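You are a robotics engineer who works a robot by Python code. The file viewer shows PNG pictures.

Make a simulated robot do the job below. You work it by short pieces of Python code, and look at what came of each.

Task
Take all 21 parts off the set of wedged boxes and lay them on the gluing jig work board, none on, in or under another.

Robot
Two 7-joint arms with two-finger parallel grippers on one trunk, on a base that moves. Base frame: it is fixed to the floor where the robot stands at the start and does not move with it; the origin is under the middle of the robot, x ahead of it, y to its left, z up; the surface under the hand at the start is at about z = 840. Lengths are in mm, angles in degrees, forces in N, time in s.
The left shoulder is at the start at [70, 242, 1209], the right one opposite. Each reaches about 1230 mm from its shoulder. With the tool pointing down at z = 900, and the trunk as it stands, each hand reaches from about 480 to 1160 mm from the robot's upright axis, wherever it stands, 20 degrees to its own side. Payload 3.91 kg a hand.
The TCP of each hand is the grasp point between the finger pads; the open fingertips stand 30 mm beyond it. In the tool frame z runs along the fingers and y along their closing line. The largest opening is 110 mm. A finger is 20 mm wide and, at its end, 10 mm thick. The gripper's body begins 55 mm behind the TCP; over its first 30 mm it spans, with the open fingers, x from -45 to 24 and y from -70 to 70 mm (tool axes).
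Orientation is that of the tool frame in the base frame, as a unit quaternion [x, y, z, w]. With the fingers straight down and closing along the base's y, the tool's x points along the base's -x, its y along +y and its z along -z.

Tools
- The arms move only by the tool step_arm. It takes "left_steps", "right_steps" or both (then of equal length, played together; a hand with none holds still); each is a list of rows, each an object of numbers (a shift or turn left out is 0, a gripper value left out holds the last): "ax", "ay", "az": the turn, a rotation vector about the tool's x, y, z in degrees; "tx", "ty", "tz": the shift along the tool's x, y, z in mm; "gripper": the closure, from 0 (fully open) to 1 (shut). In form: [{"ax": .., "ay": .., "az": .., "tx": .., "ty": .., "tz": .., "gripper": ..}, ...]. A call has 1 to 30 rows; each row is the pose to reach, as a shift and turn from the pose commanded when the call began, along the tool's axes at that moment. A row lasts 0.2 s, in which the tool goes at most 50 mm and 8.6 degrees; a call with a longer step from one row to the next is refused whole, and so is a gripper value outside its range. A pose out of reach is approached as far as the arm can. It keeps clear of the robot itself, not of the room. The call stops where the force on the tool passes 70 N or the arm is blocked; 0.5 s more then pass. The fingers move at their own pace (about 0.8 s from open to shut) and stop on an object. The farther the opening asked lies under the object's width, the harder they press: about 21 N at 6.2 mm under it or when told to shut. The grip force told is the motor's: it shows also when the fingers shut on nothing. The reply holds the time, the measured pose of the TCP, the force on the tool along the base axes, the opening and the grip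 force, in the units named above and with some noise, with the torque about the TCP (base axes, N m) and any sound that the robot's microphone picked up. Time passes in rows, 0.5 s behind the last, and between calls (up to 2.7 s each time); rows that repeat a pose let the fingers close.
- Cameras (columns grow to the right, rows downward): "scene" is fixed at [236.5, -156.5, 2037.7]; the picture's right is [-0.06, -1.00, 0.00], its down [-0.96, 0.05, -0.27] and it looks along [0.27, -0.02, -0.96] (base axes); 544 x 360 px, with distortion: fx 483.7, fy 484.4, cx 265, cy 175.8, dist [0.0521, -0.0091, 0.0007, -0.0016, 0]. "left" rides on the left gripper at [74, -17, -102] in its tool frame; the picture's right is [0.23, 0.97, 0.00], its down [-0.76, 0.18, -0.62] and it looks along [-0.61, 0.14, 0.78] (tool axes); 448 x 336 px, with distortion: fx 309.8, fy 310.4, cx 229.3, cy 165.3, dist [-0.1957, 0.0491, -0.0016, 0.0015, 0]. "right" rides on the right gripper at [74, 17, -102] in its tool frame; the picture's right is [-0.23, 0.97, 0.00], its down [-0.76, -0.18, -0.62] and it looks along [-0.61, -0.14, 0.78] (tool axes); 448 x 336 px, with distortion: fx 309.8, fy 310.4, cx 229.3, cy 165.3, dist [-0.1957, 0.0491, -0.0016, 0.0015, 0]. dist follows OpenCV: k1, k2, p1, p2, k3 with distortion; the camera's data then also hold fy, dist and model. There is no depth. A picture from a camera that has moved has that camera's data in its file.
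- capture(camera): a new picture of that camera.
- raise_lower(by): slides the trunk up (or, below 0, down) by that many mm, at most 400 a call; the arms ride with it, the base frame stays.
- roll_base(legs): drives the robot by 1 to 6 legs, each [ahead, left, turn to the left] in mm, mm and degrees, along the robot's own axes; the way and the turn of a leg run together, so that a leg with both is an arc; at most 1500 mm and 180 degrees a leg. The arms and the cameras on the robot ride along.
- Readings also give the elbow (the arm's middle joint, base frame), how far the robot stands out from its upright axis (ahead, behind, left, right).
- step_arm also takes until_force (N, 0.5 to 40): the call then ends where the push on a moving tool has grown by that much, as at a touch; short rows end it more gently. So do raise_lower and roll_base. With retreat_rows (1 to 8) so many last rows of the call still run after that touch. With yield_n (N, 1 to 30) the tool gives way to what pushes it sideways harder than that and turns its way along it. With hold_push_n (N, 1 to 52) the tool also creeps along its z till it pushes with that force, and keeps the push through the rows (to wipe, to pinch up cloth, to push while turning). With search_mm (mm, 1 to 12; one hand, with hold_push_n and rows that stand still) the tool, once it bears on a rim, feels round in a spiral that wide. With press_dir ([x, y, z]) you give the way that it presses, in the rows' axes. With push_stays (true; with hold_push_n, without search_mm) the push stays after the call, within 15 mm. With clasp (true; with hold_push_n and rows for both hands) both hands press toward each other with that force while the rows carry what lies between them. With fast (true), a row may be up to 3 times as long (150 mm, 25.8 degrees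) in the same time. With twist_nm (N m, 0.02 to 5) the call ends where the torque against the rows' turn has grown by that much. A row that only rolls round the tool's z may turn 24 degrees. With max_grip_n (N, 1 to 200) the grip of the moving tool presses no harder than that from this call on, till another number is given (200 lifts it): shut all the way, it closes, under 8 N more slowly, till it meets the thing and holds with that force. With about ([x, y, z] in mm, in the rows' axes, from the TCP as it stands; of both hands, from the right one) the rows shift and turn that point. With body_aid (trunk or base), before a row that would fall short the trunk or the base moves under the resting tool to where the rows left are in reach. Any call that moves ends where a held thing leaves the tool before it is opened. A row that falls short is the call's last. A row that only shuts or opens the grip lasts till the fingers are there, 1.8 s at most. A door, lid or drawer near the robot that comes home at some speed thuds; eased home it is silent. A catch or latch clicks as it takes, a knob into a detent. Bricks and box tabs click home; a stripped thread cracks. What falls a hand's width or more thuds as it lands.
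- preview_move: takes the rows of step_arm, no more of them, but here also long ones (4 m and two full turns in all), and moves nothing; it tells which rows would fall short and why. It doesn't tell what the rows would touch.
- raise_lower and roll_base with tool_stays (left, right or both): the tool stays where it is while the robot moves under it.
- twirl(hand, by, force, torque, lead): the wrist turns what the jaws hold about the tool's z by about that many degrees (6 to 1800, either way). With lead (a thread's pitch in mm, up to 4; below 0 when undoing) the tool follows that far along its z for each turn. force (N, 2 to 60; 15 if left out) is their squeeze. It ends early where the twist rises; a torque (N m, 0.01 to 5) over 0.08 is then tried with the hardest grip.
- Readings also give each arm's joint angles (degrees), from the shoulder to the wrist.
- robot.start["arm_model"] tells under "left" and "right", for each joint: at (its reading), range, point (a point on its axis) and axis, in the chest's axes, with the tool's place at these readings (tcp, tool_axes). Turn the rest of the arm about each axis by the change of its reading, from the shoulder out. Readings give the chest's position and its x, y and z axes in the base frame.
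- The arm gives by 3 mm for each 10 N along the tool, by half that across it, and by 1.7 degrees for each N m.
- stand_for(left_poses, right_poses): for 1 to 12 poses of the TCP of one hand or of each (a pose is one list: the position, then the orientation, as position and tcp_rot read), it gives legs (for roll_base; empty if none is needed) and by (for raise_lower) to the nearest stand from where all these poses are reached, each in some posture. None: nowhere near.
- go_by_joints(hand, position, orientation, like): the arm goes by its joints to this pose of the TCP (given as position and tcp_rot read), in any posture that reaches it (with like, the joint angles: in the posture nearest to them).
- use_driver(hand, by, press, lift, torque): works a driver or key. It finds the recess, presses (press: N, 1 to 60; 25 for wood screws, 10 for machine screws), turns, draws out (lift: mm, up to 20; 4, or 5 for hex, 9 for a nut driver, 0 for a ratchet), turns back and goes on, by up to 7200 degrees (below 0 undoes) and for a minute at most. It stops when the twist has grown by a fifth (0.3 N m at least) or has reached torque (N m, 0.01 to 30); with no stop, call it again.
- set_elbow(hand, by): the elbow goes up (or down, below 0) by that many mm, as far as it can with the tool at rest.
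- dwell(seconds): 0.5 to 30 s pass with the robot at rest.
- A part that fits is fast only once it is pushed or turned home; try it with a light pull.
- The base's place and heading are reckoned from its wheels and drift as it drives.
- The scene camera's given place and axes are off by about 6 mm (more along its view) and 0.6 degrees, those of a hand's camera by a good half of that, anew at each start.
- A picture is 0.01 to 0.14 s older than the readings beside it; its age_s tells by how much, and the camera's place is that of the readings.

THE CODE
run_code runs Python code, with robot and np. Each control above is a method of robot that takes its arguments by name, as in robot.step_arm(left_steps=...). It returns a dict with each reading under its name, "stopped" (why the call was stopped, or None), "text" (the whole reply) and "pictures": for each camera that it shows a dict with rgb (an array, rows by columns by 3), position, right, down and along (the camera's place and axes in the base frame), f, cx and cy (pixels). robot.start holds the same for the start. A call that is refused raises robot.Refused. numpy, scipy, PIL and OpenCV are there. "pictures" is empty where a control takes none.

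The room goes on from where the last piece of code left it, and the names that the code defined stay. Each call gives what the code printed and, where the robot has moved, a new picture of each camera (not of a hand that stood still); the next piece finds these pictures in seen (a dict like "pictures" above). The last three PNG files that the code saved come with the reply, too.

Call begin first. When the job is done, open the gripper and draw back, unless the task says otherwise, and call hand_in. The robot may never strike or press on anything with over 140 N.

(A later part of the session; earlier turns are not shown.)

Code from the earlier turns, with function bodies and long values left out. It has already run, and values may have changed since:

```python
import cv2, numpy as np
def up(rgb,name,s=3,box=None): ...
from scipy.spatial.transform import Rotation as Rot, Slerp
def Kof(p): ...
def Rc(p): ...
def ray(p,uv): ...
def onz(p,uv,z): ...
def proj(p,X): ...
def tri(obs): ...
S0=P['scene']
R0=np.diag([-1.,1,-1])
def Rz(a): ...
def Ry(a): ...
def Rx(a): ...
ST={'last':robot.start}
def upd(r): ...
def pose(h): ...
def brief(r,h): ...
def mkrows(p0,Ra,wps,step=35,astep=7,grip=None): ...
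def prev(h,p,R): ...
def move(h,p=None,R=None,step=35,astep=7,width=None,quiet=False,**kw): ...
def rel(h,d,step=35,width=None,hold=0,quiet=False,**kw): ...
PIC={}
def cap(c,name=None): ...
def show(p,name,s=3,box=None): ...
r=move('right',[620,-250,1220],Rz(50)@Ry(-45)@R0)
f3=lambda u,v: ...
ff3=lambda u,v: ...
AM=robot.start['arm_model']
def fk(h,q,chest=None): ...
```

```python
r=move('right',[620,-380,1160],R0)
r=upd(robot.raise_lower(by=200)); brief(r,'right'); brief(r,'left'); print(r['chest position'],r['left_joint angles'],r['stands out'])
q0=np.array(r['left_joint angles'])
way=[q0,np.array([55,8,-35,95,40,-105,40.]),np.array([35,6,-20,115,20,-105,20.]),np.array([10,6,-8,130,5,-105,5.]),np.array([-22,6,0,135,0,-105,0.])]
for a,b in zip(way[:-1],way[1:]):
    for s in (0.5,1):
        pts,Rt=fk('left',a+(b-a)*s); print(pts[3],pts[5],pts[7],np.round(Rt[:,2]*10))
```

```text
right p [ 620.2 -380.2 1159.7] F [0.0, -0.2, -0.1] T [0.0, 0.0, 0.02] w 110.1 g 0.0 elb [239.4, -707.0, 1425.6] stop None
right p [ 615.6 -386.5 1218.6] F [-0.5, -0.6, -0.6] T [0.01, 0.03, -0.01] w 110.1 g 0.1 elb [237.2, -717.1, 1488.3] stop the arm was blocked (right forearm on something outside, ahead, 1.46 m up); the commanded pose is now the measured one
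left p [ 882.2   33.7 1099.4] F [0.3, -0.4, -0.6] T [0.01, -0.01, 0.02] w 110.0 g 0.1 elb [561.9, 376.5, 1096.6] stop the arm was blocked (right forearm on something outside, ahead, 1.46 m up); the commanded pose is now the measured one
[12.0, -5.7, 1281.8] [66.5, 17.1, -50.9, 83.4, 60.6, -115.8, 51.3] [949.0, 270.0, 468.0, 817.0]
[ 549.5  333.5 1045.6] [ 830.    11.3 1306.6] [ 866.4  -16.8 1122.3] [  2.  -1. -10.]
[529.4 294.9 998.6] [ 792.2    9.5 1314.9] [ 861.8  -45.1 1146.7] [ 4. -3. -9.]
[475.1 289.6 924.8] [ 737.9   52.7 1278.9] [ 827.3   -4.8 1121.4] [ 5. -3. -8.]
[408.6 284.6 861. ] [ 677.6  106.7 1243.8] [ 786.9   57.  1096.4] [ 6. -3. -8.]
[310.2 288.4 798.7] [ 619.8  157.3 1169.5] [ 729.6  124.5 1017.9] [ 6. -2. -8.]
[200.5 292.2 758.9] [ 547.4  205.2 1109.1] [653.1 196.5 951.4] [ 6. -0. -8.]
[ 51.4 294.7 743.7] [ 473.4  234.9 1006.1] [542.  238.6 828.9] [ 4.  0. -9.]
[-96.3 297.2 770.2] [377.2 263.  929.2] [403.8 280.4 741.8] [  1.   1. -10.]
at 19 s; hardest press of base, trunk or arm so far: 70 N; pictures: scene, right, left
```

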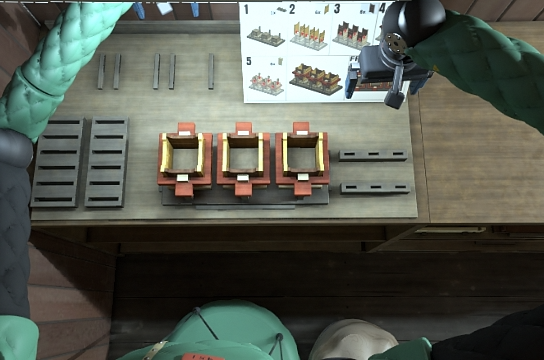

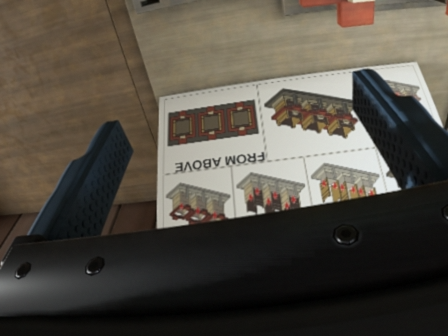

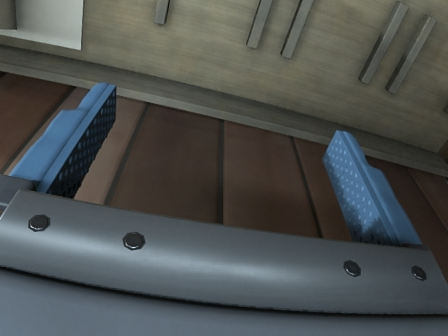

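```python
r=upd(robot.raise_lower(by=-70)); brief(r,'right'); brief(r,'left'); print(r['chest position'])
prev('right',[700,-380,1180],Ry(-85)@R0)
r=move('right',[660,-380,1160],Ry(-45)@R0)
r=move('right',[720,-380,1220],Ry(-85)@R0); PIC['up2']=cap('right'); up(PIC['up2']['rgb'][::-1,::-1].copy(),'a.png',2)
print(r['right_joint angles'],r['chest position'])
up(cap('scene')['rgb'],'b.png',3,(0,0,544,60))
```

```text
right p [ 614.7 -386.2 1149.8] F [0.4, 0.1, 0.2] T [-0.01, 0.01, 0.02] w 110.1 g 0.0 elb [238.9, -713.8, 1422.4] stop None
left p [ 882.7   36.5 1030.2] F [0.2, 0.8, -0.3] T [-0.01, 0.02, -0.01] w 110.0 g 0.0 elb [559.3, 374.2, 1026.4] stop None
[11.4, -4.1, 1213.3]
right hand would fall short: row 11 (row 11: joint 1, 5 at its end (1 is at the shoulder); short by 8.0 mm and 8.0 degrees; another posture of the arm reaches the last pose; with body_aid the robot looks for a place from which the rows are in reach)
right p [ 661.8 -378.7 1158.4] F [-0.1, -1.2, 0.2] T [0.02, 0.03, -0.04] w 110.1 g 0.1 elb [190.2, -750.8, 1352.0] stop None
right p [ 712.6 -380.1 1212.8] F [0.7, -0.3, 0.0] T [-0.01, 0.0, 0.02] w 110.1 g 0.2 elb [197.1, -761.8, 1284.3] stop None
   !! right hand out of reach, approached as far as the arm can: row 6 (row 6: joint 5 at its end (1 is at the shoulder); short by 13.0 mm and 6.0 degrees)
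[-52.4, 102.3, 55.1, 135.4, -163.4, 54.8, -92.9] [12.7, -3.7, 1210.9]
at 24 s; hardest press of base, trunk or arm so far: 70 N; pictures: scene, right, left, a.png, b.png
```

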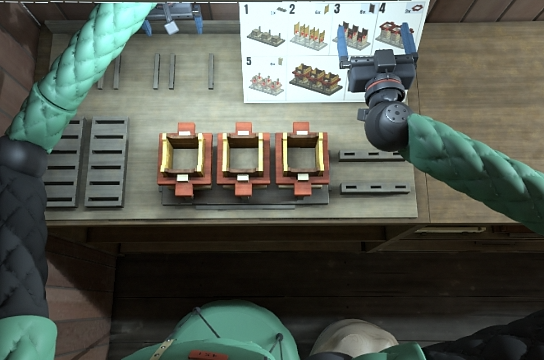

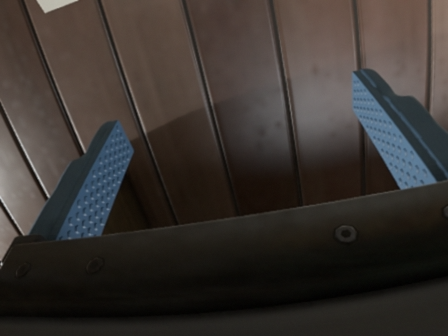

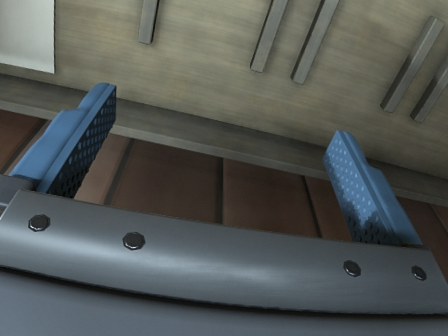

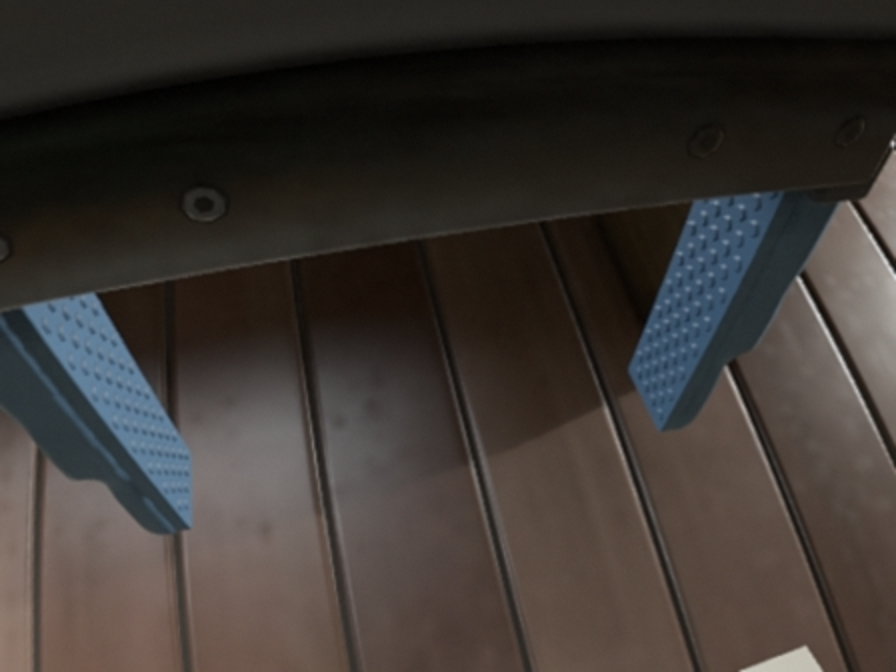

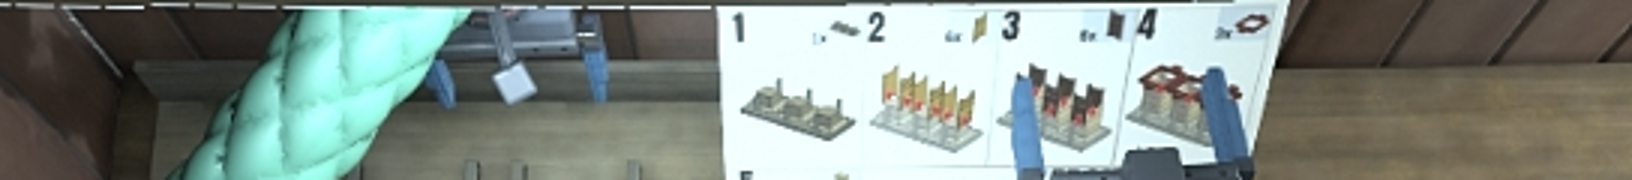

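```python
r=move('right',[660,-380,1170],Ry(-45)@R0)
r=move('right',[640,-300,1190],Rz(35)@Ry(-55)@R0); print(r['right_joint angles'])
prev('right',[640,-260,1240],Rz(45)@Ry(-100)@R0)
```

```text
right p [ 657.3 -378.6 1169.1] F [-0.6, 0.0, 0.1] T [0.0, 0.01, 0.02] w 110.1 g 0.0 elb [190.4, -763.1, 1320.7] stop None
right p [ 641.3 -301.7 1189.9] F [0.0, -0.3, 0.1] T [-0.03, -0.01, -0.01] w 110.1 g 0.1 elb [176.0, -766.7, 1297.5] stop None
[-40.5, 101.4, 49.7, 135.5, -103.1, 38.7, -149.2]
right hand would fall short: row 5, 6 (row 5: joint 1, 5 at its end (1 is at the shoulder); short by 8.0 mm and 6.0 degrees; another posture of the arm reaches the last pose; with body_aid the robot looks for a place from which the rows are in reach)
at 28 s; hardest press of base, trunk or arm so far: 70 N; pictures: scene, right
```

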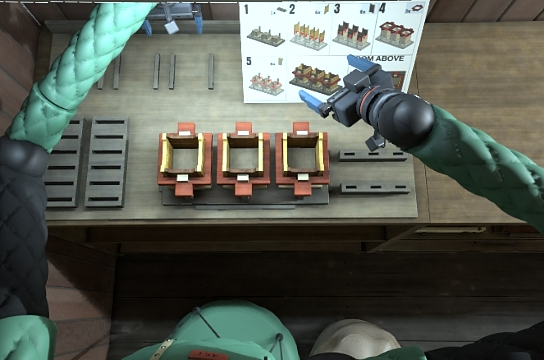

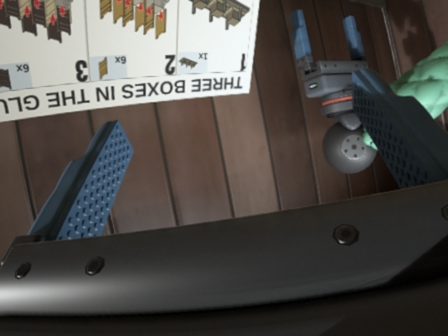

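```python
for yaw,pit,roll in [(60,90,0),(70,90,0),(70,100,0),(65,100,-20),(65,100,20),(65,95,40)]:
    print(yaw,pit,roll,end=': '); prev('right',[590,-220,1250],Rz(yaw)@Ry(-pit)@R0@Rz(roll))
```

```text
60 90 0: every row is in reach
70 90 0: every row is in reach
70 100 0: every row is in reach
65 100 -20: every row is in reach
65 100 20: every row is in reach
65 95 40: every row is in reach
at 28 s; hardest press of base, trunk or arm so far: 70 N; pictures: scene
```

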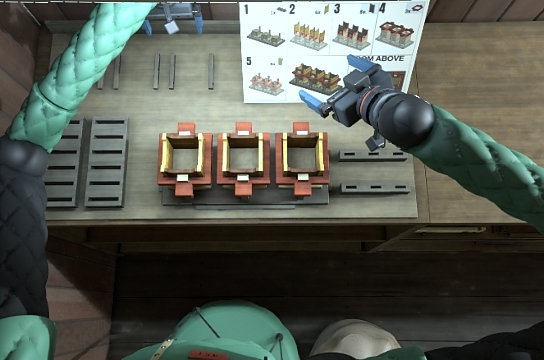

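```python
r=move('right',[590,-220,1250],Rz(65)@Ry(-100)@R0,step=20,astep=4); PIC['up3']=cap('right'); up(PIC['up3']['rgb'][::-1,::-1].copy(),'a.png',3)
print(r['right_joint angles'],r['chest position'],PIC['up3']['position'])
```

```text
right p [ 588.9 -220.1 1250.6] F [-0.1, -0.3, 1.2] T [0.0, 0.03, 0.01] w 110.1 g 0.0 elb [180.7, -766.2, 1297.5] stop None
[-40.8, 102.2, 38.3, 136.9, -115.8, -21.6, -150.4] [10.6, -2.7, 1213.6] [ 535.6 -293.6 1160.2]
at 33 s; hardest press of base, trunk or arm so far: 70 N; pictures: scene, right, a.png
```

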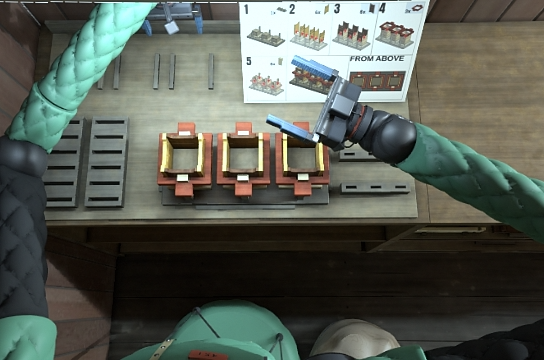

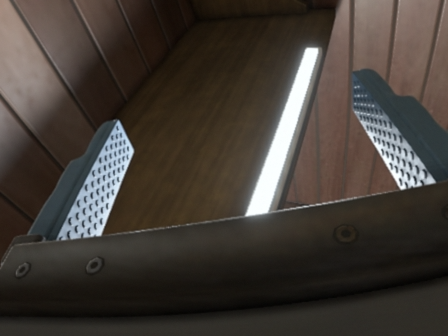

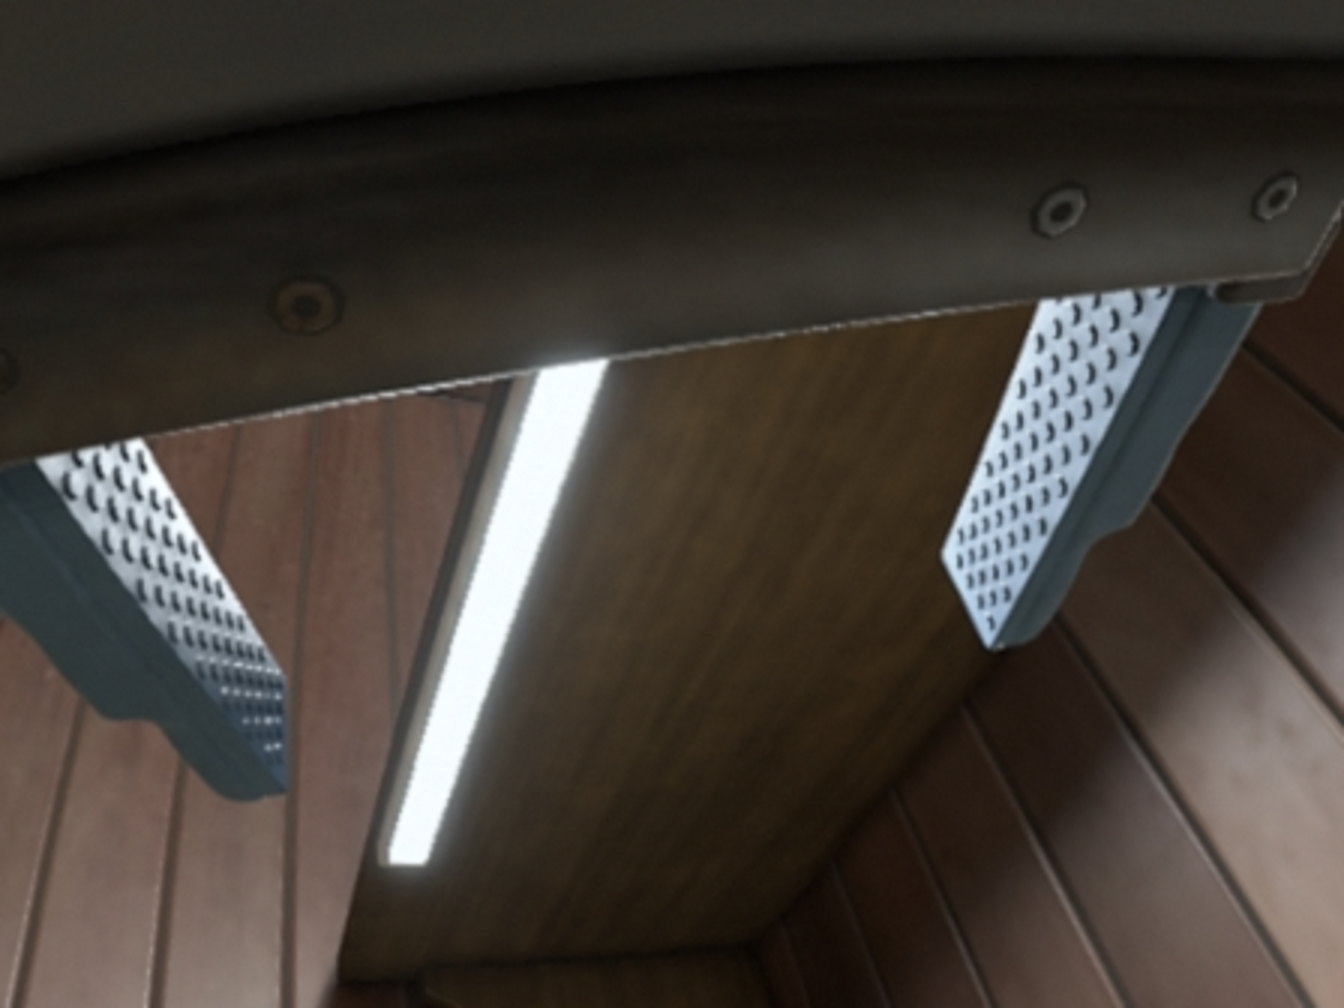

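```python
p=PIC['up3']
for z in (1460,1480,1500):
    print(z); print(onz(p,[ff3(*a) for a in [(498,385),(338,980),(540,368),(390,862),(428,862),(970,695),(755,945),(420,975)]],z))
    print('  scene line',onz(S0,[(100,2),(400,0.5)],z))
r=move('right',[640,-300,1170],Rz(35)@Ry(-50)@R0,step=20,astep=4);print(r['right_joint angles'])
r=move('right',[620,-380,1120],R0);print(r['right_joint angles'])
```

```text
1460
[[ 618.9 -117.3 1460. ]
 [ 641.6  405.9 1460. ]
 [ 632.1 -128.3 1460. ]
 [ 647.9  228.  1460. ]
 [ 671.6  226.7 1460. ]
 [ 971.4   31.2 1460. ]
 [ 984.4  368.3 1460. ]
 [ 702.3  397.6 1460. ]]
  scene line [[ 656.9   44.8 1460. ]
 [ 637.3 -364.1 1460. ]]
1480
[[ 624.4 -105.5 1480. ]
 [ 648.7  452.5 1480. ]
 [ 638.5 -117.3 1480. ]
 [ 655.4  262.8 1480. ]
 [ 680.7  261.4 1480. ]
 [1000.5   52.9 1480. ]
 [1014.4  412.5 1480. ]
 [ 713.5  443.7 1480. ]]
  scene line [[ 642.3   37.8 1480. ]
 [ 623.5 -356.9 1480. ]]
1500
[[ 630.   -93.7 1500. ]
 [ 655.7  499.2 1500. ]
 [ 645.  -106.3 1500. ]
 [ 662.9  297.6 1500. ]
 [ 689.7  296.1 1500. ]
 [1029.6   74.5 1500. ]
 [1044.3  456.6 1500. ]
 [ 724.6  489.8 1500. ]]
  scene line [[ 627.8   30.9 1500. ]
 [ 609.6 -349.7 1500. ]]
right p [ 641.8 -299.  1169.2] F [-0.3, -1.0, 0.4] T [-0.03, 0.0, 0.02] w 110.1 g 0.1 elb [177.1, -627.1, 1580.6] stop None
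[-10.9, 134.4, 3.1, 134.9, -113.7, 6.1, -124.3]
right p [ 620.4 -379.8 1120.4] F [0.6, -0.4, -0.1] T [0.04, -0.02, 0.02] w 110.1 g 0.1 elb [242.5, -655.8, 1520.1] stop None
[-23.7, 128.9, 19.5, 123.0, -64.2, 64.0, -137.8]
at 40 s; hardest press of base, trunk or arm so far: 70 N; pictures: scene, right
```

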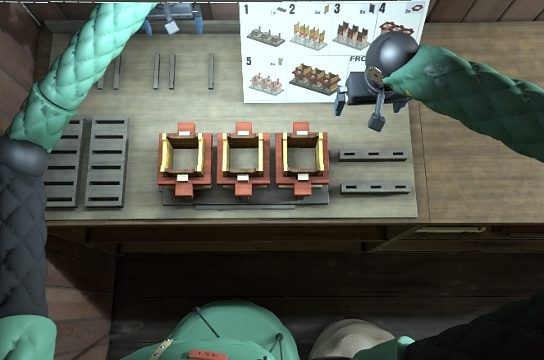

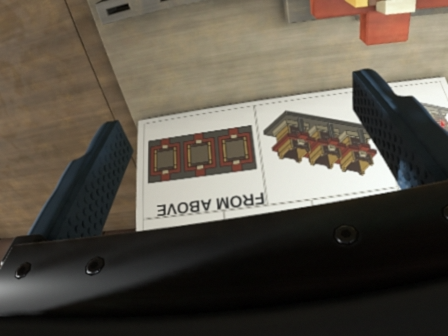

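```python
OFF=np.array([10,-2,-9.])
def boxd(P,lo,hi):
    lo=np.array(lo);hi=np.array(hi)
    return np.linalg.norm(np.maximum(0,np.maximum(lo-P,P-hi)),axis=1)
RR=Rz(-2.8)
def clear(h,q,chest=None):
    pts,Rt=fk(h,q,chest); pts[5:]+=OFF
    sp=[]
    for a,b,rad in [(1,3,65),(3,5,55),(5,6,55)]:
        for s in np.linspace(0,1,12): sp.append((*(pts[a]+(pts[b]-pts[a])*s),rad))
    for l,rad in [((0,60,20),15),((0,-60,20),15),((0,45,-80),45),((0,-45,-80),45),((80,0,-105),35)]:
        sp.append((*(pts[7]+Rt@np.array(l)),rad))
    sp=np.array(sp);Q=sp[:,:3]@RR;rad=sp[:,3]
    return dict(wall=(478-Q[:,1]-rad).min(),shelf=(boxd(Q,(628,-3000,1460),(2000,3000,2500))-rad).min(),
      bench=(boxd(Q,(455,-3000,0),(2000,3000,840))-rad).min(),racks=(boxd(Q,(500,200,0),(750,440,875))-rad).min(),boxes=(boxd(Q,(470,-300,0),(670,130,1020))-rad).min(),
      sheet=(boxd(Q,(770,-550,0),(900,-85,1130))-rad).min()),pts,Rt
ch=np.array(ST['last']['chest position'])+[0,0,140]
q0=np.array(ST['last']['left_joint angles']);print(q0)
way=[q0,np.array([56,10,-35,85,40,-100,40.]),np.array([40,7,-20,100,20,-90,20.]),np.array([18,6,-10,125,10,-95,10.]),np.array([-5,6,-5,138,5,-105,5.]),np.array([-24,6,0,135,0,-108,0.])]
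for a,b in zip(way[:-1],way[1:]):
    for s in (0,0.33,.67,1):
        c,pts,Rt=clear('left',a+(b-a)*s,ch); print(pts[3],pts[5],pts[7],{k:int(v) for k,v in c.items()})
```

```text
[  66.5   17.2  -51.    83.3   60.7 -115.8   51.3]
[ 561.3  375.5 1165.4] [ 881.7   36.9 1358.7] [ 882.7   37.1 1168.7] {'wall': 10, 'shelf': 46, 'bench': 260, 'racks': 225, 'boxes': 210, 'sheet': 91}
[ 554.2  355.8 1136.4] [ 878.4   36.3 1353.2] [ 900.9   17.8 1165.4] {'wall': 30, 'shelf': 51, 'bench': 231, 'racks': 196, 'boxes': 186, 'sheet': 72}
[ 544.2  335.6 1106.8] [ 876.2   40.5 1344.8] [ 920.6    5.5 1163.3] {'wall': 51, 'shelf': 60, 'bench': 201, 'racks': 166, 'boxes': 161, 'sheet': 65}
[ 531.9  316.1 1078.8] [ 875.    49.1 1333.3] [ 940.1    1.9 1161.1] {'wall': 71, 'shelf': 71, 'bench': 173, 'racks': 138, 'boxes': 137, 'sheet': 72}
[ 531.9  316.1 1078.8] [ 875.    49.1 1333.3] [ 940.1    1.9 1161.1] {'wall': 71, 'shelf': 71, 'bench': 173, 'racks': 138, 'boxes': 137, 'sheet': 72}
[ 506.4  309.5 1038.4] [ 849.2   66.6 1315.4] [ 933.8   13.4 1153.8] {'wall': 79, 'shelf': 89, 'bench': 133, 'racks': 98, 'boxes': 115, 'sheet': 76}
[476.  302.8 999.1] [ 821.6   90.8 1296.5] [ 926.1   36.4 1147.5] {'wall': 87, 'shelf': 108, 'bench': 94, 'racks': 65, 'boxes': 97, 'sheet': 92}
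[443.  296.4 963.6] [ 793.2  119.3 1277.4] [ 916.1   69.5 1141.4] {'wall': 95, 'shelf': 127, 'bench': 61, 'racks': 49, 'boxes': 86, 'sheet': 122}
[443.  296.4 963.6] [ 793.2  119.3 1277.4] [ 916.1   69.5 1141.4] {'wall': 95, 'shelf': 127, 'bench': 61, 'racks': 49, 'boxes': 86, 'sheet': 122}
[391.3 295.3 920. ] [ 736.6  140.7 1249.9] [ 863.    94.2 1115.7] {'wall': 98, 'shelf': 155, 'bench': 47, 'racks': 63, 'boxes': 76, 'sheet': 143}
[332.6 294.2 882.1] [ 673.7  165.5 1226.5] [ 803.8  125.2 1093.9] {'wall': 102, 'shelf': 178, 'bench': 73, 'racks': 78, 'boxes': 70, 'sheet': 171}
[271.3 293.2 852.8] [ 608.4  190.3 1209.2] [ 741.7  158.8 1077.4] {'wall': 106, 'shelf': 197, 'bench': 97, 'racks': 105, 'boxes': 71, 'sheet': 204}
[271.3 293.2 852.8] [ 608.4  190.3 1209.2] [ 741.7  158.8 1077.4] {'wall': 106, 'shelf': 197, 'bench': 97, 'racks': 105, 'boxes': 71, 'sheet': 204}
[203.6 294.2 830.9] [ 562.2  203.1 1169.8] [ 681.9  179.1 1024.2] {'wall': 109, 'shelf': 245, 'bench': 121, 'racks': 115, 'boxes': 8, 'sheet': 236}
[131.3 295.3 817.7] [ 511.   215.6 1137.2] [614.8 199.5 978.8] {'wall': 111, 'shelf': 292, 'bench': 104, 'racks': 69, 'boxes': 20, 'sheet': 283}
[ 60.1 296.4 814.5] [ 458.9  226.9 1113.5] [545.5 218.7 944.5] {'wall': 114, 'shelf': 335, 'bench': 71, 'racks': 36, 'boxes': 26, 'sheet': 338}
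[ 60.1 296.4 814.5] [ 458.9  226.9 1113.5] [545.5 218.7 944.5] {'wall': 114, 'shelf': 335, 'bench': 71, 'racks': 36, 'boxes': 26, 'sheet': 338}
[  1.3 297.5 819. ] [ 437.   238.6 1067.2] [499.9 239.2 887.9] {'wall': 115, 'shelf': 387, 'bench': 12, 'racks': -9, 'boxes': 42, 'sheet': 384}
[-58.3 298.6 830.3] [ 408.1  251.  1021.8] [444.8 260.5 835.6] {'wall': 110, 'shelf': 441, 'bench': 4, 'racks': 46, 'boxes': 70, 'sheet': 430}
[-114.7  299.7  847.6] [374.1 263.4 980.8] [384.2 281.1 791.8] {'wall': 96, 'shelf': 493, 'bench': 47, 'racks': 88, 'boxes': 111, 'sheet': 477}
at 40 s; hardest press of base, trunk or arm so far: 70 N; pictures: none, as the robot has not moved
```

```python
way=[q0,np.array([56,10,-35,85,40,-100,40.]),np.array([41,7,-20,102,20,-85,20.]),np.array([18,6,-10,125,10,-70,10.]),np.array([-5,6,-5,138,5,-55,5.]),np.array([-28,6,0,139,0,-45,0.]),np.array([-30,6,0,138,0,-108,0.])]
for a,b in zip(way[:-1],way[1:]):
    for s in (0.33,.67,1):
        c,pts,Rt=clear('left',a+(b-a)*s,ch); print(pts[3],pts[5],pts[7],{k:int(v) for k,v in c.items()})
r=move('right',[580,-420,1080],R0)
r=upd(robot.set_elbow(hand='right',by=-130)); brief(r,'right');print(r['right_joint angles'],r['stands out'])
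```

```text
[ 554.2  355.8 1136.4] [ 878.4   36.3 1353.2] [ 900.9   17.8 1165.4] {'wall': 30, 'shelf': 51, 'bench': 231, 'racks': 196, 'boxes': 186, 'sheet': 72}
[ 544.2  335.6 1106.8] [ 876.2   40.5 1344.8] [ 920.6    5.5 1163.3] {'wall': 51, 'shelf': 60, 'bench': 201, 'racks': 166, 'boxes': 161, 'sheet': 65}
[ 531.9  316.1 1078.8] [ 875.    49.1 1333.3] [ 940.1    1.9 1161.1] {'wall': 71, 'shelf': 71, 'bench': 173, 'racks': 138, 'boxes': 137, 'sheet': 72}
[ 508.2  309.5 1040.9] [ 845.1   65.5 1323.6] [ 935.6    8.5 1166.5] {'wall': 79, 'shelf': 81, 'bench': 135, 'racks': 101, 'boxes': 117, 'sheet': 77}
[ 480.2  302.8 1003.8] [ 813.6   89.3 1313.1] [ 929.2   28.4 1175.1] {'wall': 87, 'shelf': 91, 'bench': 98, 'racks': 68, 'boxes': 102, 'sheet': 94}
[449.7 296.4 970.2] [ 781.4  117.9 1301.7] [ 919.7   60.2 1184.8] {'wall': 94, 'shelf': 103, 'bench': 66, 'racks': 50, 'boxes': 92, 'sheet': 124}
[396.3 295.3 923.8] [ 729.1  140.3 1265.5] [ 880.2   81.4 1166.4] {'wall': 98, 'shelf': 139, 'bench': 46, 'racks': 63, 'boxes': 79, 'sheet': 135}
[335.3 294.2 883.6] [ 670.2  165.4 1233.8] [ 833.6  110.7 1153.7] {'wall': 102, 'shelf': 171, 'bench': 73, 'racks': 80, 'boxes': 75, 'sheet': 160}
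[271.3 293.2 852.8] [ 608.4  190.3 1209.2] [ 782.2  144.4 1147.5] {'wall': 106, 'shelf': 197, 'bench': 97, 'racks': 105, 'boxes': 75, 'sheet': 190}
[203.6 294.2 830.9] [ 562.2  203.1 1169.8] [ 739.5  162.4 1114.9] {'wall': 109, 'shelf': 245, 'bench': 121, 'racks': 125, 'boxes': 59, 'sheet': 207}
[131.3 295.3 817.7] [ 511.   215.6 1137.2] [ 691.6  181.3 1088.9] {'wall': 111, 'shelf': 289, 'bench': 144, 'racks': 128, 'boxes': 61, 'sheet': 234}
[ 60.1 296.4 814.5] [ 458.9  226.9 1113.5] [ 642.2  199.5 1071.3] {'wall': 114, 'shelf': 325, 'bench': 141, 'racks': 106, 'boxes': 48, 'sheet': 267}
[-11.  297.5 820.7] [ 424.7  238.2 1069. ] [ 605.9  219.6 1014.9] {'wall': 116, 'shelf': 383, 'bench': 93, 'racks': 62, 'boxes': 35, 'sheet': 301}
[-82.7 298.6 836.9] [ 383.6  249.7 1028.4] [561.5 240.  962.2] {'wall': 118, 'shelf': 440, 'bench': 54, 'racks': 56, 'boxes': 47, 'sheet': 340}
[-149.5  299.7  861.7] [339.  260.8 994.8] [512.5 259.3 917.3] {'wall': 107, 'shelf': 493, 'bench': 48, 'racks': 13, 'boxes': 69, 'sheet': 384}
[-155.2  299.7  864.3] [335.8 261.  989.1] [468.3 266.8 853. ] {'wall': 103, 'shelf': 506, 'bench': -15, 'racks': 16, 'boxes': 85, 'sheet': 421}
[-161.   299.7  867. ] [332.3 261.2 983.3] [402.9 273.6 807.3] {'wall': 101, 'shelf': 513, 'bench': 43, 'racks': 88, 'boxes': 111, 'sheet': 476}
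[-166.6  299.7  869.7] [328.8 261.4 977.6] [329.1 278.5 788.3] {'wall': 101, 'shelf': 514, 'bench': 96, 'racks': 135, 'boxes': 146, 'sheet': 515}
right p [ 579.1 -423.6 1079.3] F [0.1, 0.4, 0.2] T [0.0, 0.01, -0.01] w 110.1 g 0.0 elb [204.4, -693.4, 1484.5] stop None
right p [ 577.9 -426.3 1079.1] F [-0.2, -0.3, -0.2] T [0.02, 0.02, -0.02] w 110.1 g 0.2 elb [198.2, -753.5, 1350.7] stop None
[-34.1, 107.6, 34.6, 127.2, -79.6, 80.3, -133.5] [949.0, 270.0, 469.0, 852.0]
at 43 s; hardest press of base, trunk or arm so far: 70 N; pictures: scene, right
```

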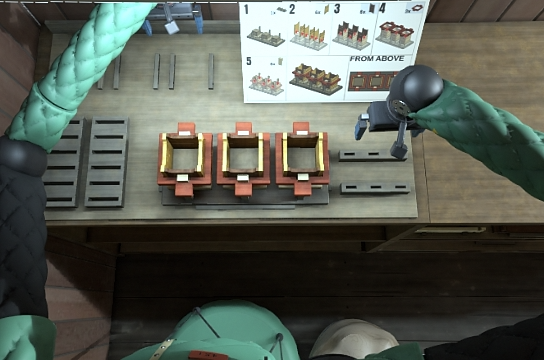

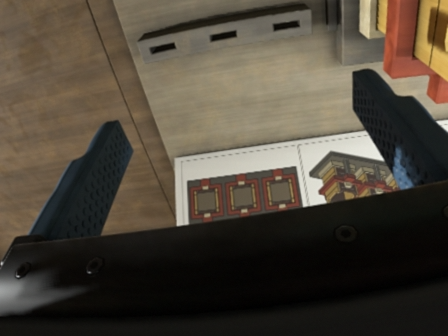

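```python
way=[q0,np.array([56,10,-35,85,40,-100,40.]),np.array([41,7,-20,102,20,-85,20.]),np.array([18,6,-10,125,10,-70,10.]),np.array([-3,6,-3,140,5,-45,5.]),np.array([-20,6,0,142,0,-30,0.]),np.array([-34,6,0,142,0,-10,0.]),np.array([-43,6,0,142,0,-5,0.]),np.array([-43,6,0,142,0,-99,0.])]
for a,b in zip(way[3:-1],way[4:]):
    for s in (0.33,.67,1):
        c,pts,Rt=clear('left',a+(b-a)*s,ch); print(pts[3],pts[5],pts[7],{k:int(v) for k,v in c.items()})
def goq(h,q):
    pts,Rt=fk(h,q)
    r=upd(robot.go_by_joints(hand=h,position=[float(x) for x in pts[7]+OFF],orientation=[float(x) for x in Rot.from_matrix(Rt).as_quat()],like=[float(x) for x in q]))
    brief(r,h);print('  q',r[h+'_joint angles'],'chest',r['chest position'],r['stands out'],{k:int(v) for k,v in clear(h,r[h+'_joint angles'])[0].items()}); return r
r=upd(robot.raise_lower(by=70)); brief(r,'left'); print(r['chest position'])
r=goq('left',way[1])
```

```text
[210.  295.5 833. ] [ 560.7  208.4 1180.7] [ 742.2  168.4 1140.9] {'wall': 107, 'shelf': 234, 'bench': 122, 'racks': 129, 'boxes': 72, 'sheet': 214}
[144.3 297.  819.9] [ 508.7  225.5 1157.5] [ 695.3  193.6 1140.2] {'wall': 109, 'shelf': 261, 'bench': 151, 'racks': 155, 'boxes': 80, 'sheet': 246}
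[ 79.4 298.5 815.1] [ 456.3  240.5 1141.9] [ 644.9  217.2 1146.4] {'wall': 110, 'shelf': 277, 'bench': 180, 'racks': 154, 'boxes': 95, 'sheet': 283}
[ 26.6 299.1 816.8] [ 431.6  246.8 1111.3] [ 620.7  229.6 1116.5] {'wall': 112, 'shelf': 314, 'bench': 158, 'racks': 123, 'boxes': 84, 'sheet': 303}
[-27.2 299.8 824.1] [ 403.4  253.3 1082.8] [ 593.   241.4 1088.5] {'wall': 114, 'shelf': 347, 'bench': 130, 'racks': 97, 'boxes': 70, 'sheet': 325}
[-78.6 300.4 836.2] [ 373.8  259.4 1058.3] [ 563.6  252.  1064.4] {'wall': 109, 'shelf': 378, 'bench': 106, 'racks': 83, 'boxes': 65, 'sheet': 348}
[-119.8  300.4  849.9] [ 349.7  259.4 1035.6] [ 539.1  249.9 1048.2] {'wall': 112, 'shelf': 397, 'bench': 89, 'racks': 78, 'boxes': 60, 'sheet': 360}
[-161.   300.4  867.4] [ 323.1  259.4 1014.3] [ 511.8  247.9 1033.6] {'wall': 114, 'shelf': 417, 'bench': 81, 'racks': 83, 'boxes': 66, 'sheet': 374}
[-199.5  300.4  887.7] [295.7 259.4 995.8] [ 483.5  246.2 1021.6] {'wall': 116, 'shelf': 436, 'bench': 82, 'racks': 98, 'boxes': 64, 'sheet': 391}
[-223.3  300.4  902.3] [277.3 259.5 985.2] [ 465.6  245.8 1006.6] {'wall': 118, 'shelf': 457, 'bench': 87, 'racks': 112, 'boxes': 62, 'sheet': 402}
[-247.   300.4  918.6] [257.8 259.5 975.2] [446.5 245.4 992.1] {'wall': 119, 'shelf': 477, 'bench': 99, 'racks': 108, 'boxes': 63, 'sheet': 415}
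[-269.1  300.4  935.7] [238.4 259.5 966.5] [427.4 245.  979.1] {'wall': 120, 'shelf': 497, 'bench': 113, 'racks': 105, 'boxes': 68, 'sheet': 429}
[-269.1  300.4  935.7] [238.4 259.5 966.5] [407.4 254.1 879.8] {'wall': 115, 'shelf': 514, 'bench': 36, 'racks': 71, 'boxes': 87, 'sheet': 452}
[-269.1  300.4  935.7] [238.4 259.5 966.5] [336.4 265.1 803.8] {'wall': 111, 'shelf': 514, 'bench': 105, 'racks': 150, 'boxes': 151, 'sheet': 520}
[-269.1  300.4  935.7] [238.4 259.5 966.5] [238.8 274.2 777. ] {'wall': 108, 'shelf': 514, 'bench': 184, 'racks': 222, 'boxes': 222, 'sheet': 587}
left p [ 882.3   34.4 1099.7] F [-0.1, -0.5, 0.5] T [0.01, 0.0, 0.03] w 110.0 g 0.2 elb [559.3, 376.0, 1096.2] stop None
[11.2, -4.2, 1281.9]
left p [ 903.4    9.7 1091.8] F [-0.1, -0.3, 0.4] T [0.02, 0.02, 0.02] w 110.0 g 0.1 elb [555.1, 367.9, 1086.1] stop stopped (left hand): the arm was blocked (forearm on something outside); the commanded pose is now the measured one
  q [64.9, 16.3, -49.8, 83.8, 56.2, -107.5, 49.6] chest [12.0, -5.2, 1285.0] [946.0, 270.0, 461.0, 853.0] {'wall': 20, 'shelf': 124, 'bench': 179, 'racks': 144, 'boxes': 138, 'sheet': 63}
at 47 s; hardest press of base, trunk or arm so far: 74 N; pictures: scene, right, left
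```

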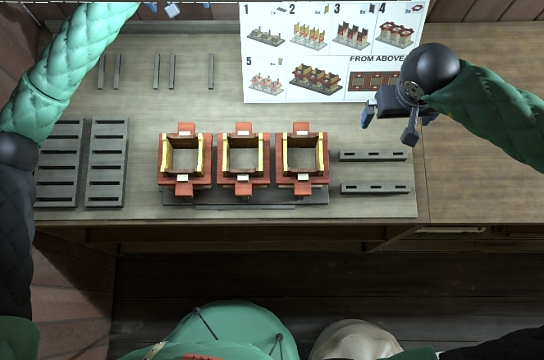

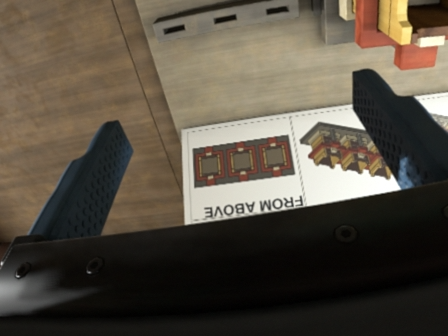

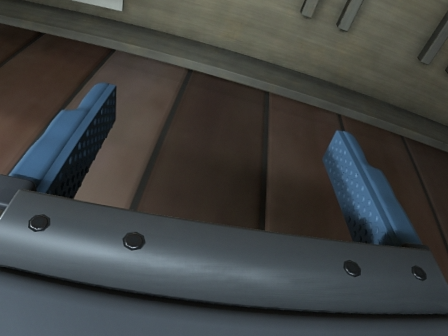

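```python
print(r['text'])
up(seen['scene']['rgb'],'a.png',4,(0,0,220,360))
r=move('right',[560,-250,1160],Rz(45)@Ry(-25)@R0)
r=move('right',[540,-120,1170],Rz(80)@Ry(-45)@R0);print(r['right_joint angles'],r['left_elbow'],r['left_joint angles']); PIC['le']=cap('right'); up(PIC['le']['rgb'][::-1,::-1].copy(),'b.png',3)
```

```text
time: 46.8
left_position: [903.4, 9.7, 1091.8]
left_tcp_rot: [0.005, 0.997, -0.043, 0.063]
left_contact_force: [-0.1, -0.3, 0.4]
left_ft_torque: [0.02, 0.02, 0.02]
left_grip_width: 110.0
left_grasp_force: 0.1
left_joint angles: [64.9, 16.3, -49.8, 83.8, 56.2, -107.5, 49.6]
left_elbow: [555.1, 367.9, 1086.1]
right_position: [577.6, -428.1, 1148.4]
right_tcp_rot: [0.001, 1.0, 0.001, 0.002]
right_contact_force: [0.2, -1.3, 0.4]
right_ft_torque: [0.01, -0.01, -0.03]
right_grip_width: 110.1
right_grasp_force: 0.0
right_joint angles: [-33.9, 107.3, 34.4, 127.1, -79.6, 80.4, -133.8]
right_elbow: [196.1, -753.5, 1419.4]
the left forearm leant on something, up to 79 N
trunk travel left (down, up): [-730.0, 210.0]
robot x, y, heading: [1.8, -0.2, 0.1]
stands out: [946.0, 270.0, 461.0, 853.0]
chest position: [12.0, -5.2, 1285.0]
chest axes: [[1.0, -0.0008, -0.0094], [0.0008, 1.0, 0.0037], [0.0094, -0.0037, 0.9999]]
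hardest press of base, trunk or arm so far: 74 N
stops so far: 2
stopped (left hand): the arm was blocked (forearm on something outside); the commanded pose is now the measured one
right p [ 561.7 -244.8 1160.6] F [1.1, -0.1, 0.1] T [-0.01, 0.01, 0.01] w 110.1 g 0.0 elb [256.3, -721.5, 1456.4] stop None
right p [ 549.3 -178.3 1166.2] F [0.2, 0.1, -0.3] T [-0.02, 0.0, 0.02] w 110.1 g 0.0 elb [287.7, -731.3, 1370.3] stop None
   !! right hand out of reach, approached as far as the arm can: row 4 (row 4: joint 1, 7 at its end (1 is at the shoulder); short by 15.0 mm and 5.0 degrees)
[-64.6, 112.1, 68.5, 140.3, -86.4, 48.5, -171.6] [557.6, 363.4, 1080.1] [65.0, 16.3, -49.7, 83.9, 56.3, -107.7, 49.7]
at 51 s; hardest press of base, trunk or arm so far: 74 N; pictures: scene, right, a.png, b.png
```

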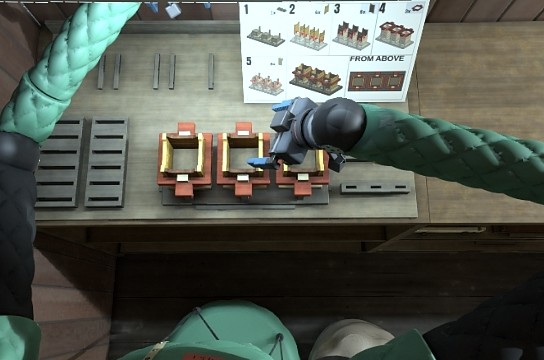

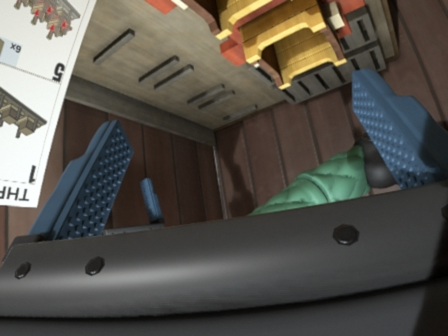

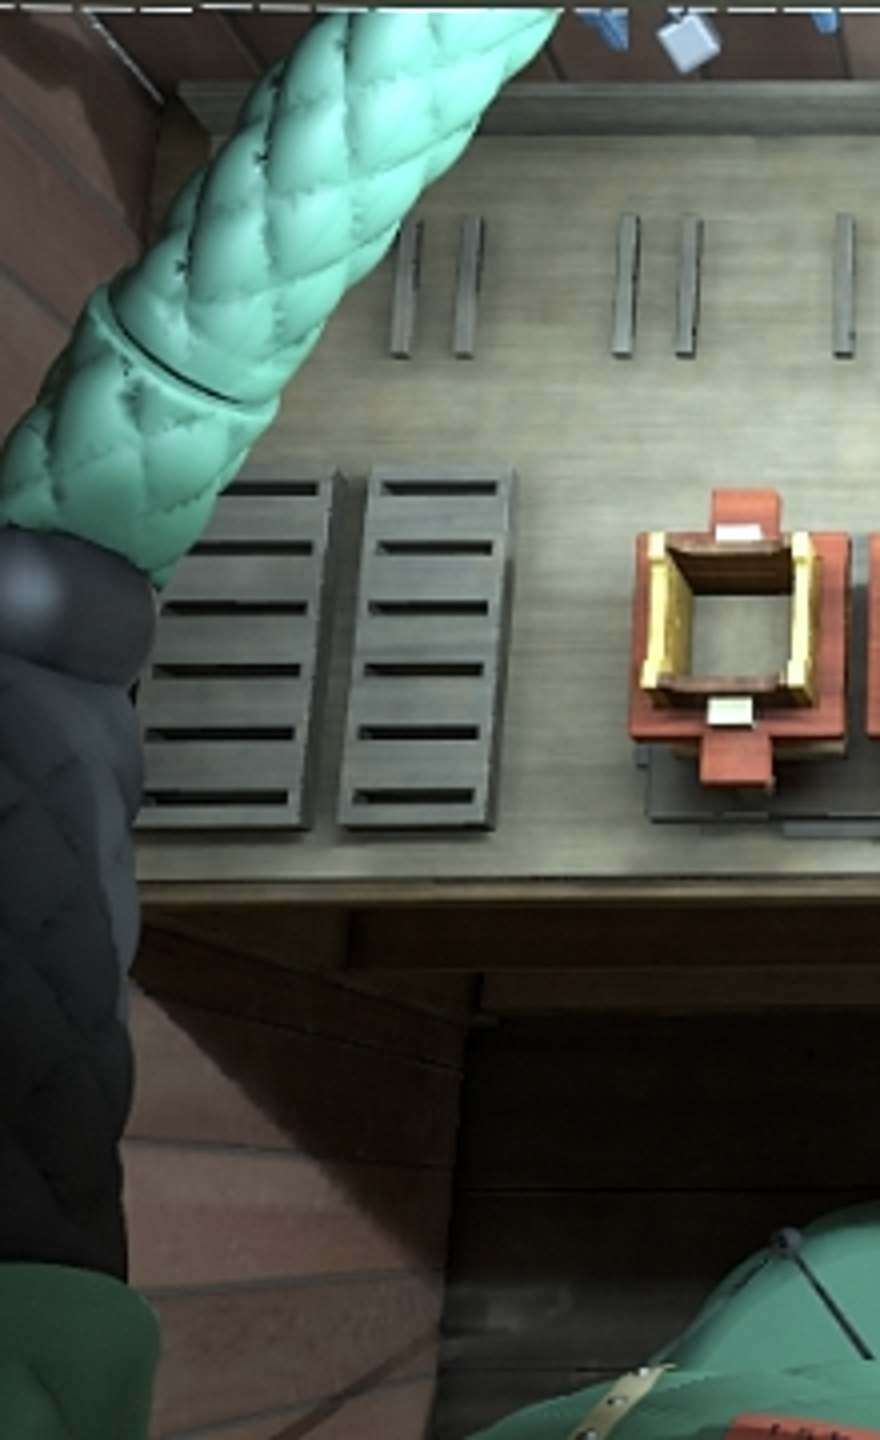

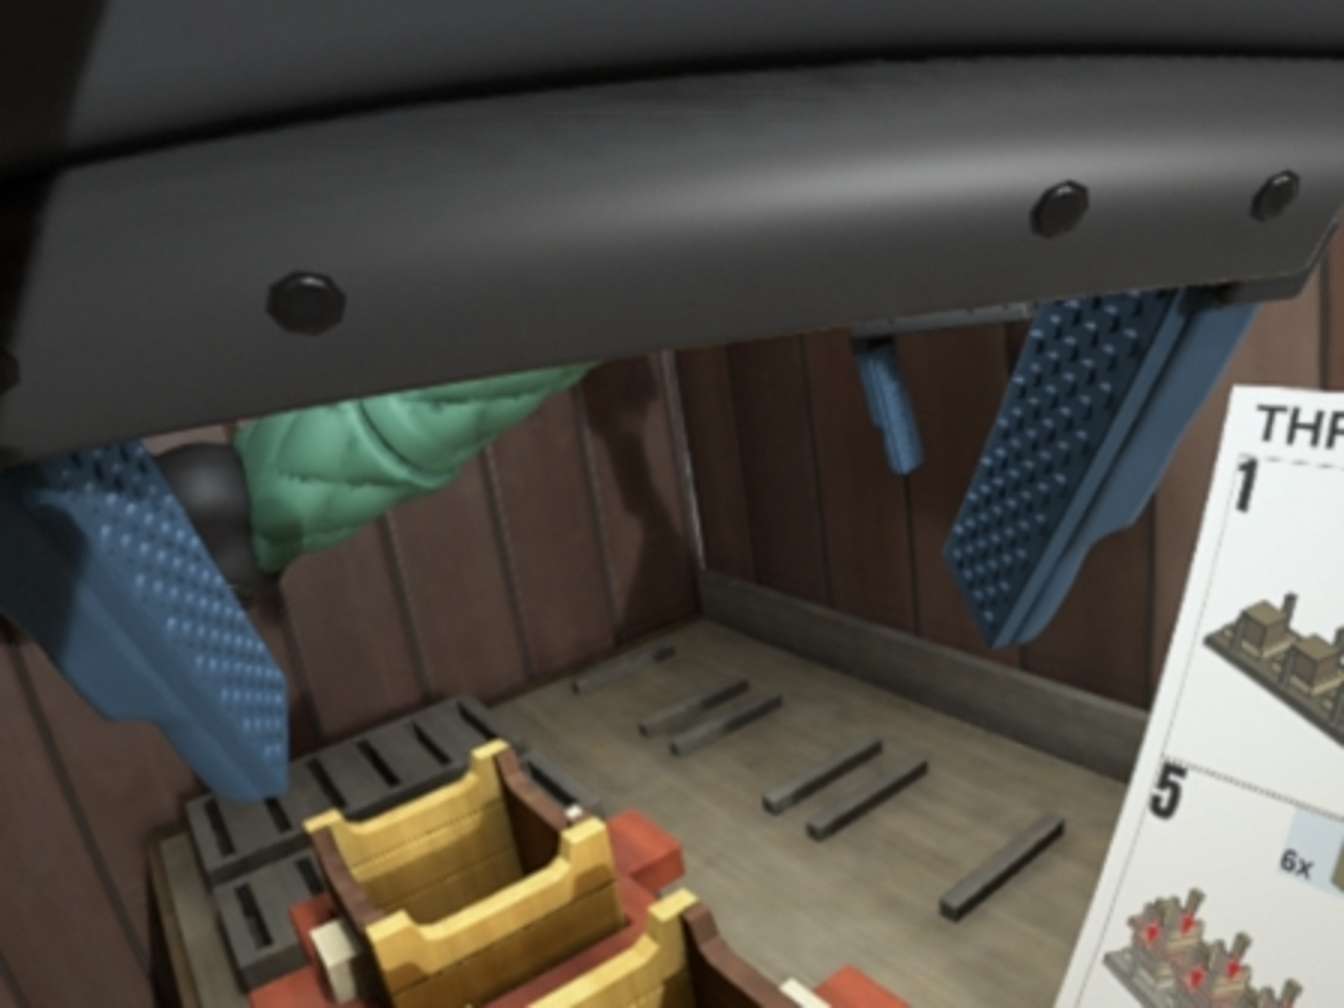

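```python
r=move('right',[560,-280,1160],Rz(40)@Ry(-25)@R0)
r=move('right',[580,-420,1100],R0);print(r['right_joint angles'])
def linfo(r): print('  Lq',r['left_joint angles'],'elb',r['left_elbow'],'chest',r['chest position'],r['stands out'],[l for l in r['text'].split('\n') if 'lean' in l or 'elbow' in l.split(':')[-1]])
linfo(r)
r=upd(robot.set_elbow(hand='left',by=-15)); brief(r,'left'); linfo(r)
```

```text
right p [ 559.2 -279.6 1159.3] F [-0.6, -0.1, -0.3] T [0.0, -0.02, 0.01] w 110.1 g 0.1 elb [226.1, -748.1, 1401.3] stop None
right p [ 582.2 -419.6 1100.8] F [-0.2, -0.1, 0.0] T [-0.02, 0.0, -0.03] w 110.1 g 0.1 elb [214.9, -758.2, 1388.2] stop None
[-45.8, 106.5, 41.6, 127.4, -84.5, 78.7, -131.8]
  Lq [64.6, 16.5, -49.8, 84.0, 56.1, -107.3, 49.6] elb [557.2, 365.4, 1082.6] chest [12.9, -5.4, 1287.6] [946.0, 270.0, 462.0, 852.0] []
left p [ 900.9   10.4 1092.6] F [0.0, -0.3, 0.8] T [0.0, 0.02, -0.02] w 110.0 g 0.1 elb [555.9, 354.0, 1066.9] stop None
  Lq [63.3, 15.1, -46.9, 84.0, 53.6, -109.3, 48.3] elb [555.9, 354.0, 1066.9] chest [12.2, -5.2, 1283.2] [946.0, 270.0, 450.0, 852.0] []
at 55 s; hardest press of base, trunk or arm so far: 74 N; pictures: scene, right
```

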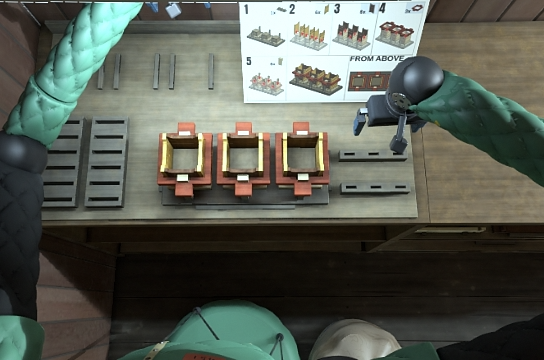

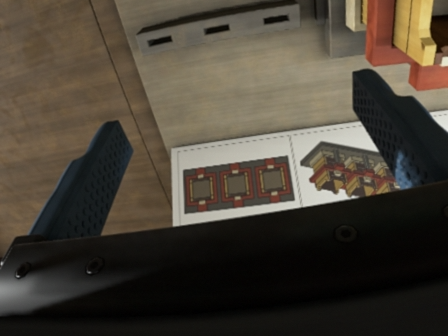

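```python
r=upd(robot.set_elbow(hand='left',by=-45)); brief(r,'left'); linfo(r)
r=upd(robot.raise_lower(by=60)); brief(r,'left'); brief(r,'right'); linfo(r)
print({k:int(v) for k,v in clear('left',r['left_joint angles'])[0].items()})
```

```text
left p [ 900.9   10.6 1092. ] F [0.1, -0.5, -0.2] T [0.02, -0.02, -0.02] w 110.0 g 0.1 elb [541.8, 301.2, 1020.5] stop None
  Lq [57.5, 8.7, -35.6, 84.0, 41.5, -115.9, 41.6] elb [541.8, 301.2, 1020.5] chest [11.4, -4.7, 1285.0] [948.0, 270.0, 390.0, 852.0] []
left p [ 902.    12.1 1152. ] F [0.1, -0.1, 0.6] T [-0.03, 0.03, 0.02] w 110.0 g 0.1 elb [537.7, 304.2, 1082.7] stop None
right p [ 582.  -419.  1159.5] F [0.6, -0.6, -0.2] T [0.0, 0.01, -0.02] w 110.1 g 0.0 elb [217.1, -756.1, 1446.1] stop None
  Lq [57.5, 8.8, -35.6, 84.0, 41.5, -116.0, 41.7] elb [537.7, 304.2, 1082.7] chest [12.8, -6.4, 1343.6] [949.0, 270.0, 391.0, 853.0] []
{'wall': 86, 'shelf': 66, 'bench': 176, 'racks': 141, 'boxes': 127, 'sheet': 64}
at 57 s; hardest press of base, trunk or arm so far: 74 N; pictures: scene, right, left
```

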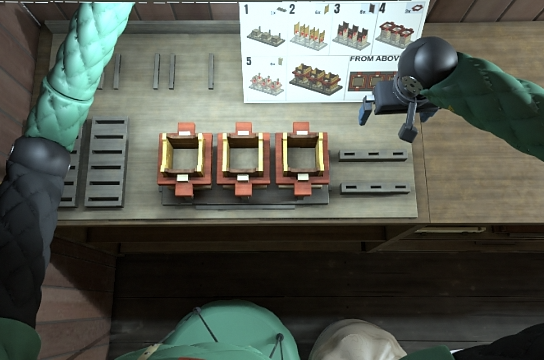

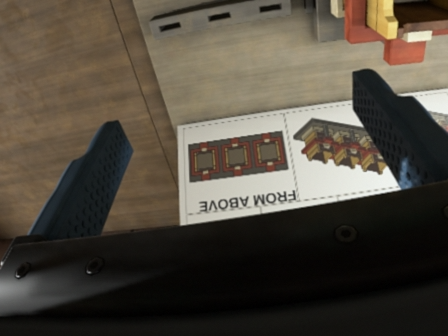

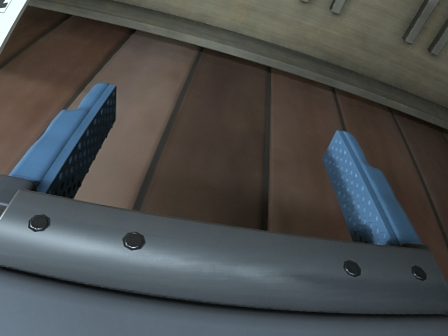

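```python
def follow(h,qb,n):
    qa=np.array(ST['last'][h+'_joint angles'])
    for i in range(1,n+1):
        pts,Rt=fk(h,qa+(qb-qa)*i/n)
        r=move(h,pts[7]+OFF,Rt,step=15,astep=4,quiet=True,width=20)
        c=clear(h,r[h+'_joint angles'])[0]
        print(np.array(r[h+'_joint angles']),r[h+'_elbow'],r['stands out'][2],r['chest position'][2],{k:int(v) for k,v in c.items()})
        if r['stopped'] or c['wall']<55 or c['bench']<55 or min(c.values())<35: print('halt');return False
    return True
follow('left',np.array([46,7,-25,97,25,-95,25.]),4)
```

```text
[  57.    11.9  -38.    87.5   43.1 -107.5   41.1] [535.4, 328.4, 1079.4] 420.0 1343.0 {'wall': 57, 'shelf': 73, 'bench': 172, 'racks': 137, 'boxes': 140, 'sheet': 62}
[  55.3   13.3  -38.    90.7   40.3 -100.8   39.3] [520.9, 341.9, 1065.5] 433.0 1343.0 {'wall': 44, 'shelf': 82, 'bench': 160, 'racks': 125, 'boxes': 139, 'sheet': 62}
halt
at 60 s; hardest press of base, trunk or arm so far: 74 N; pictures: scene, left
```

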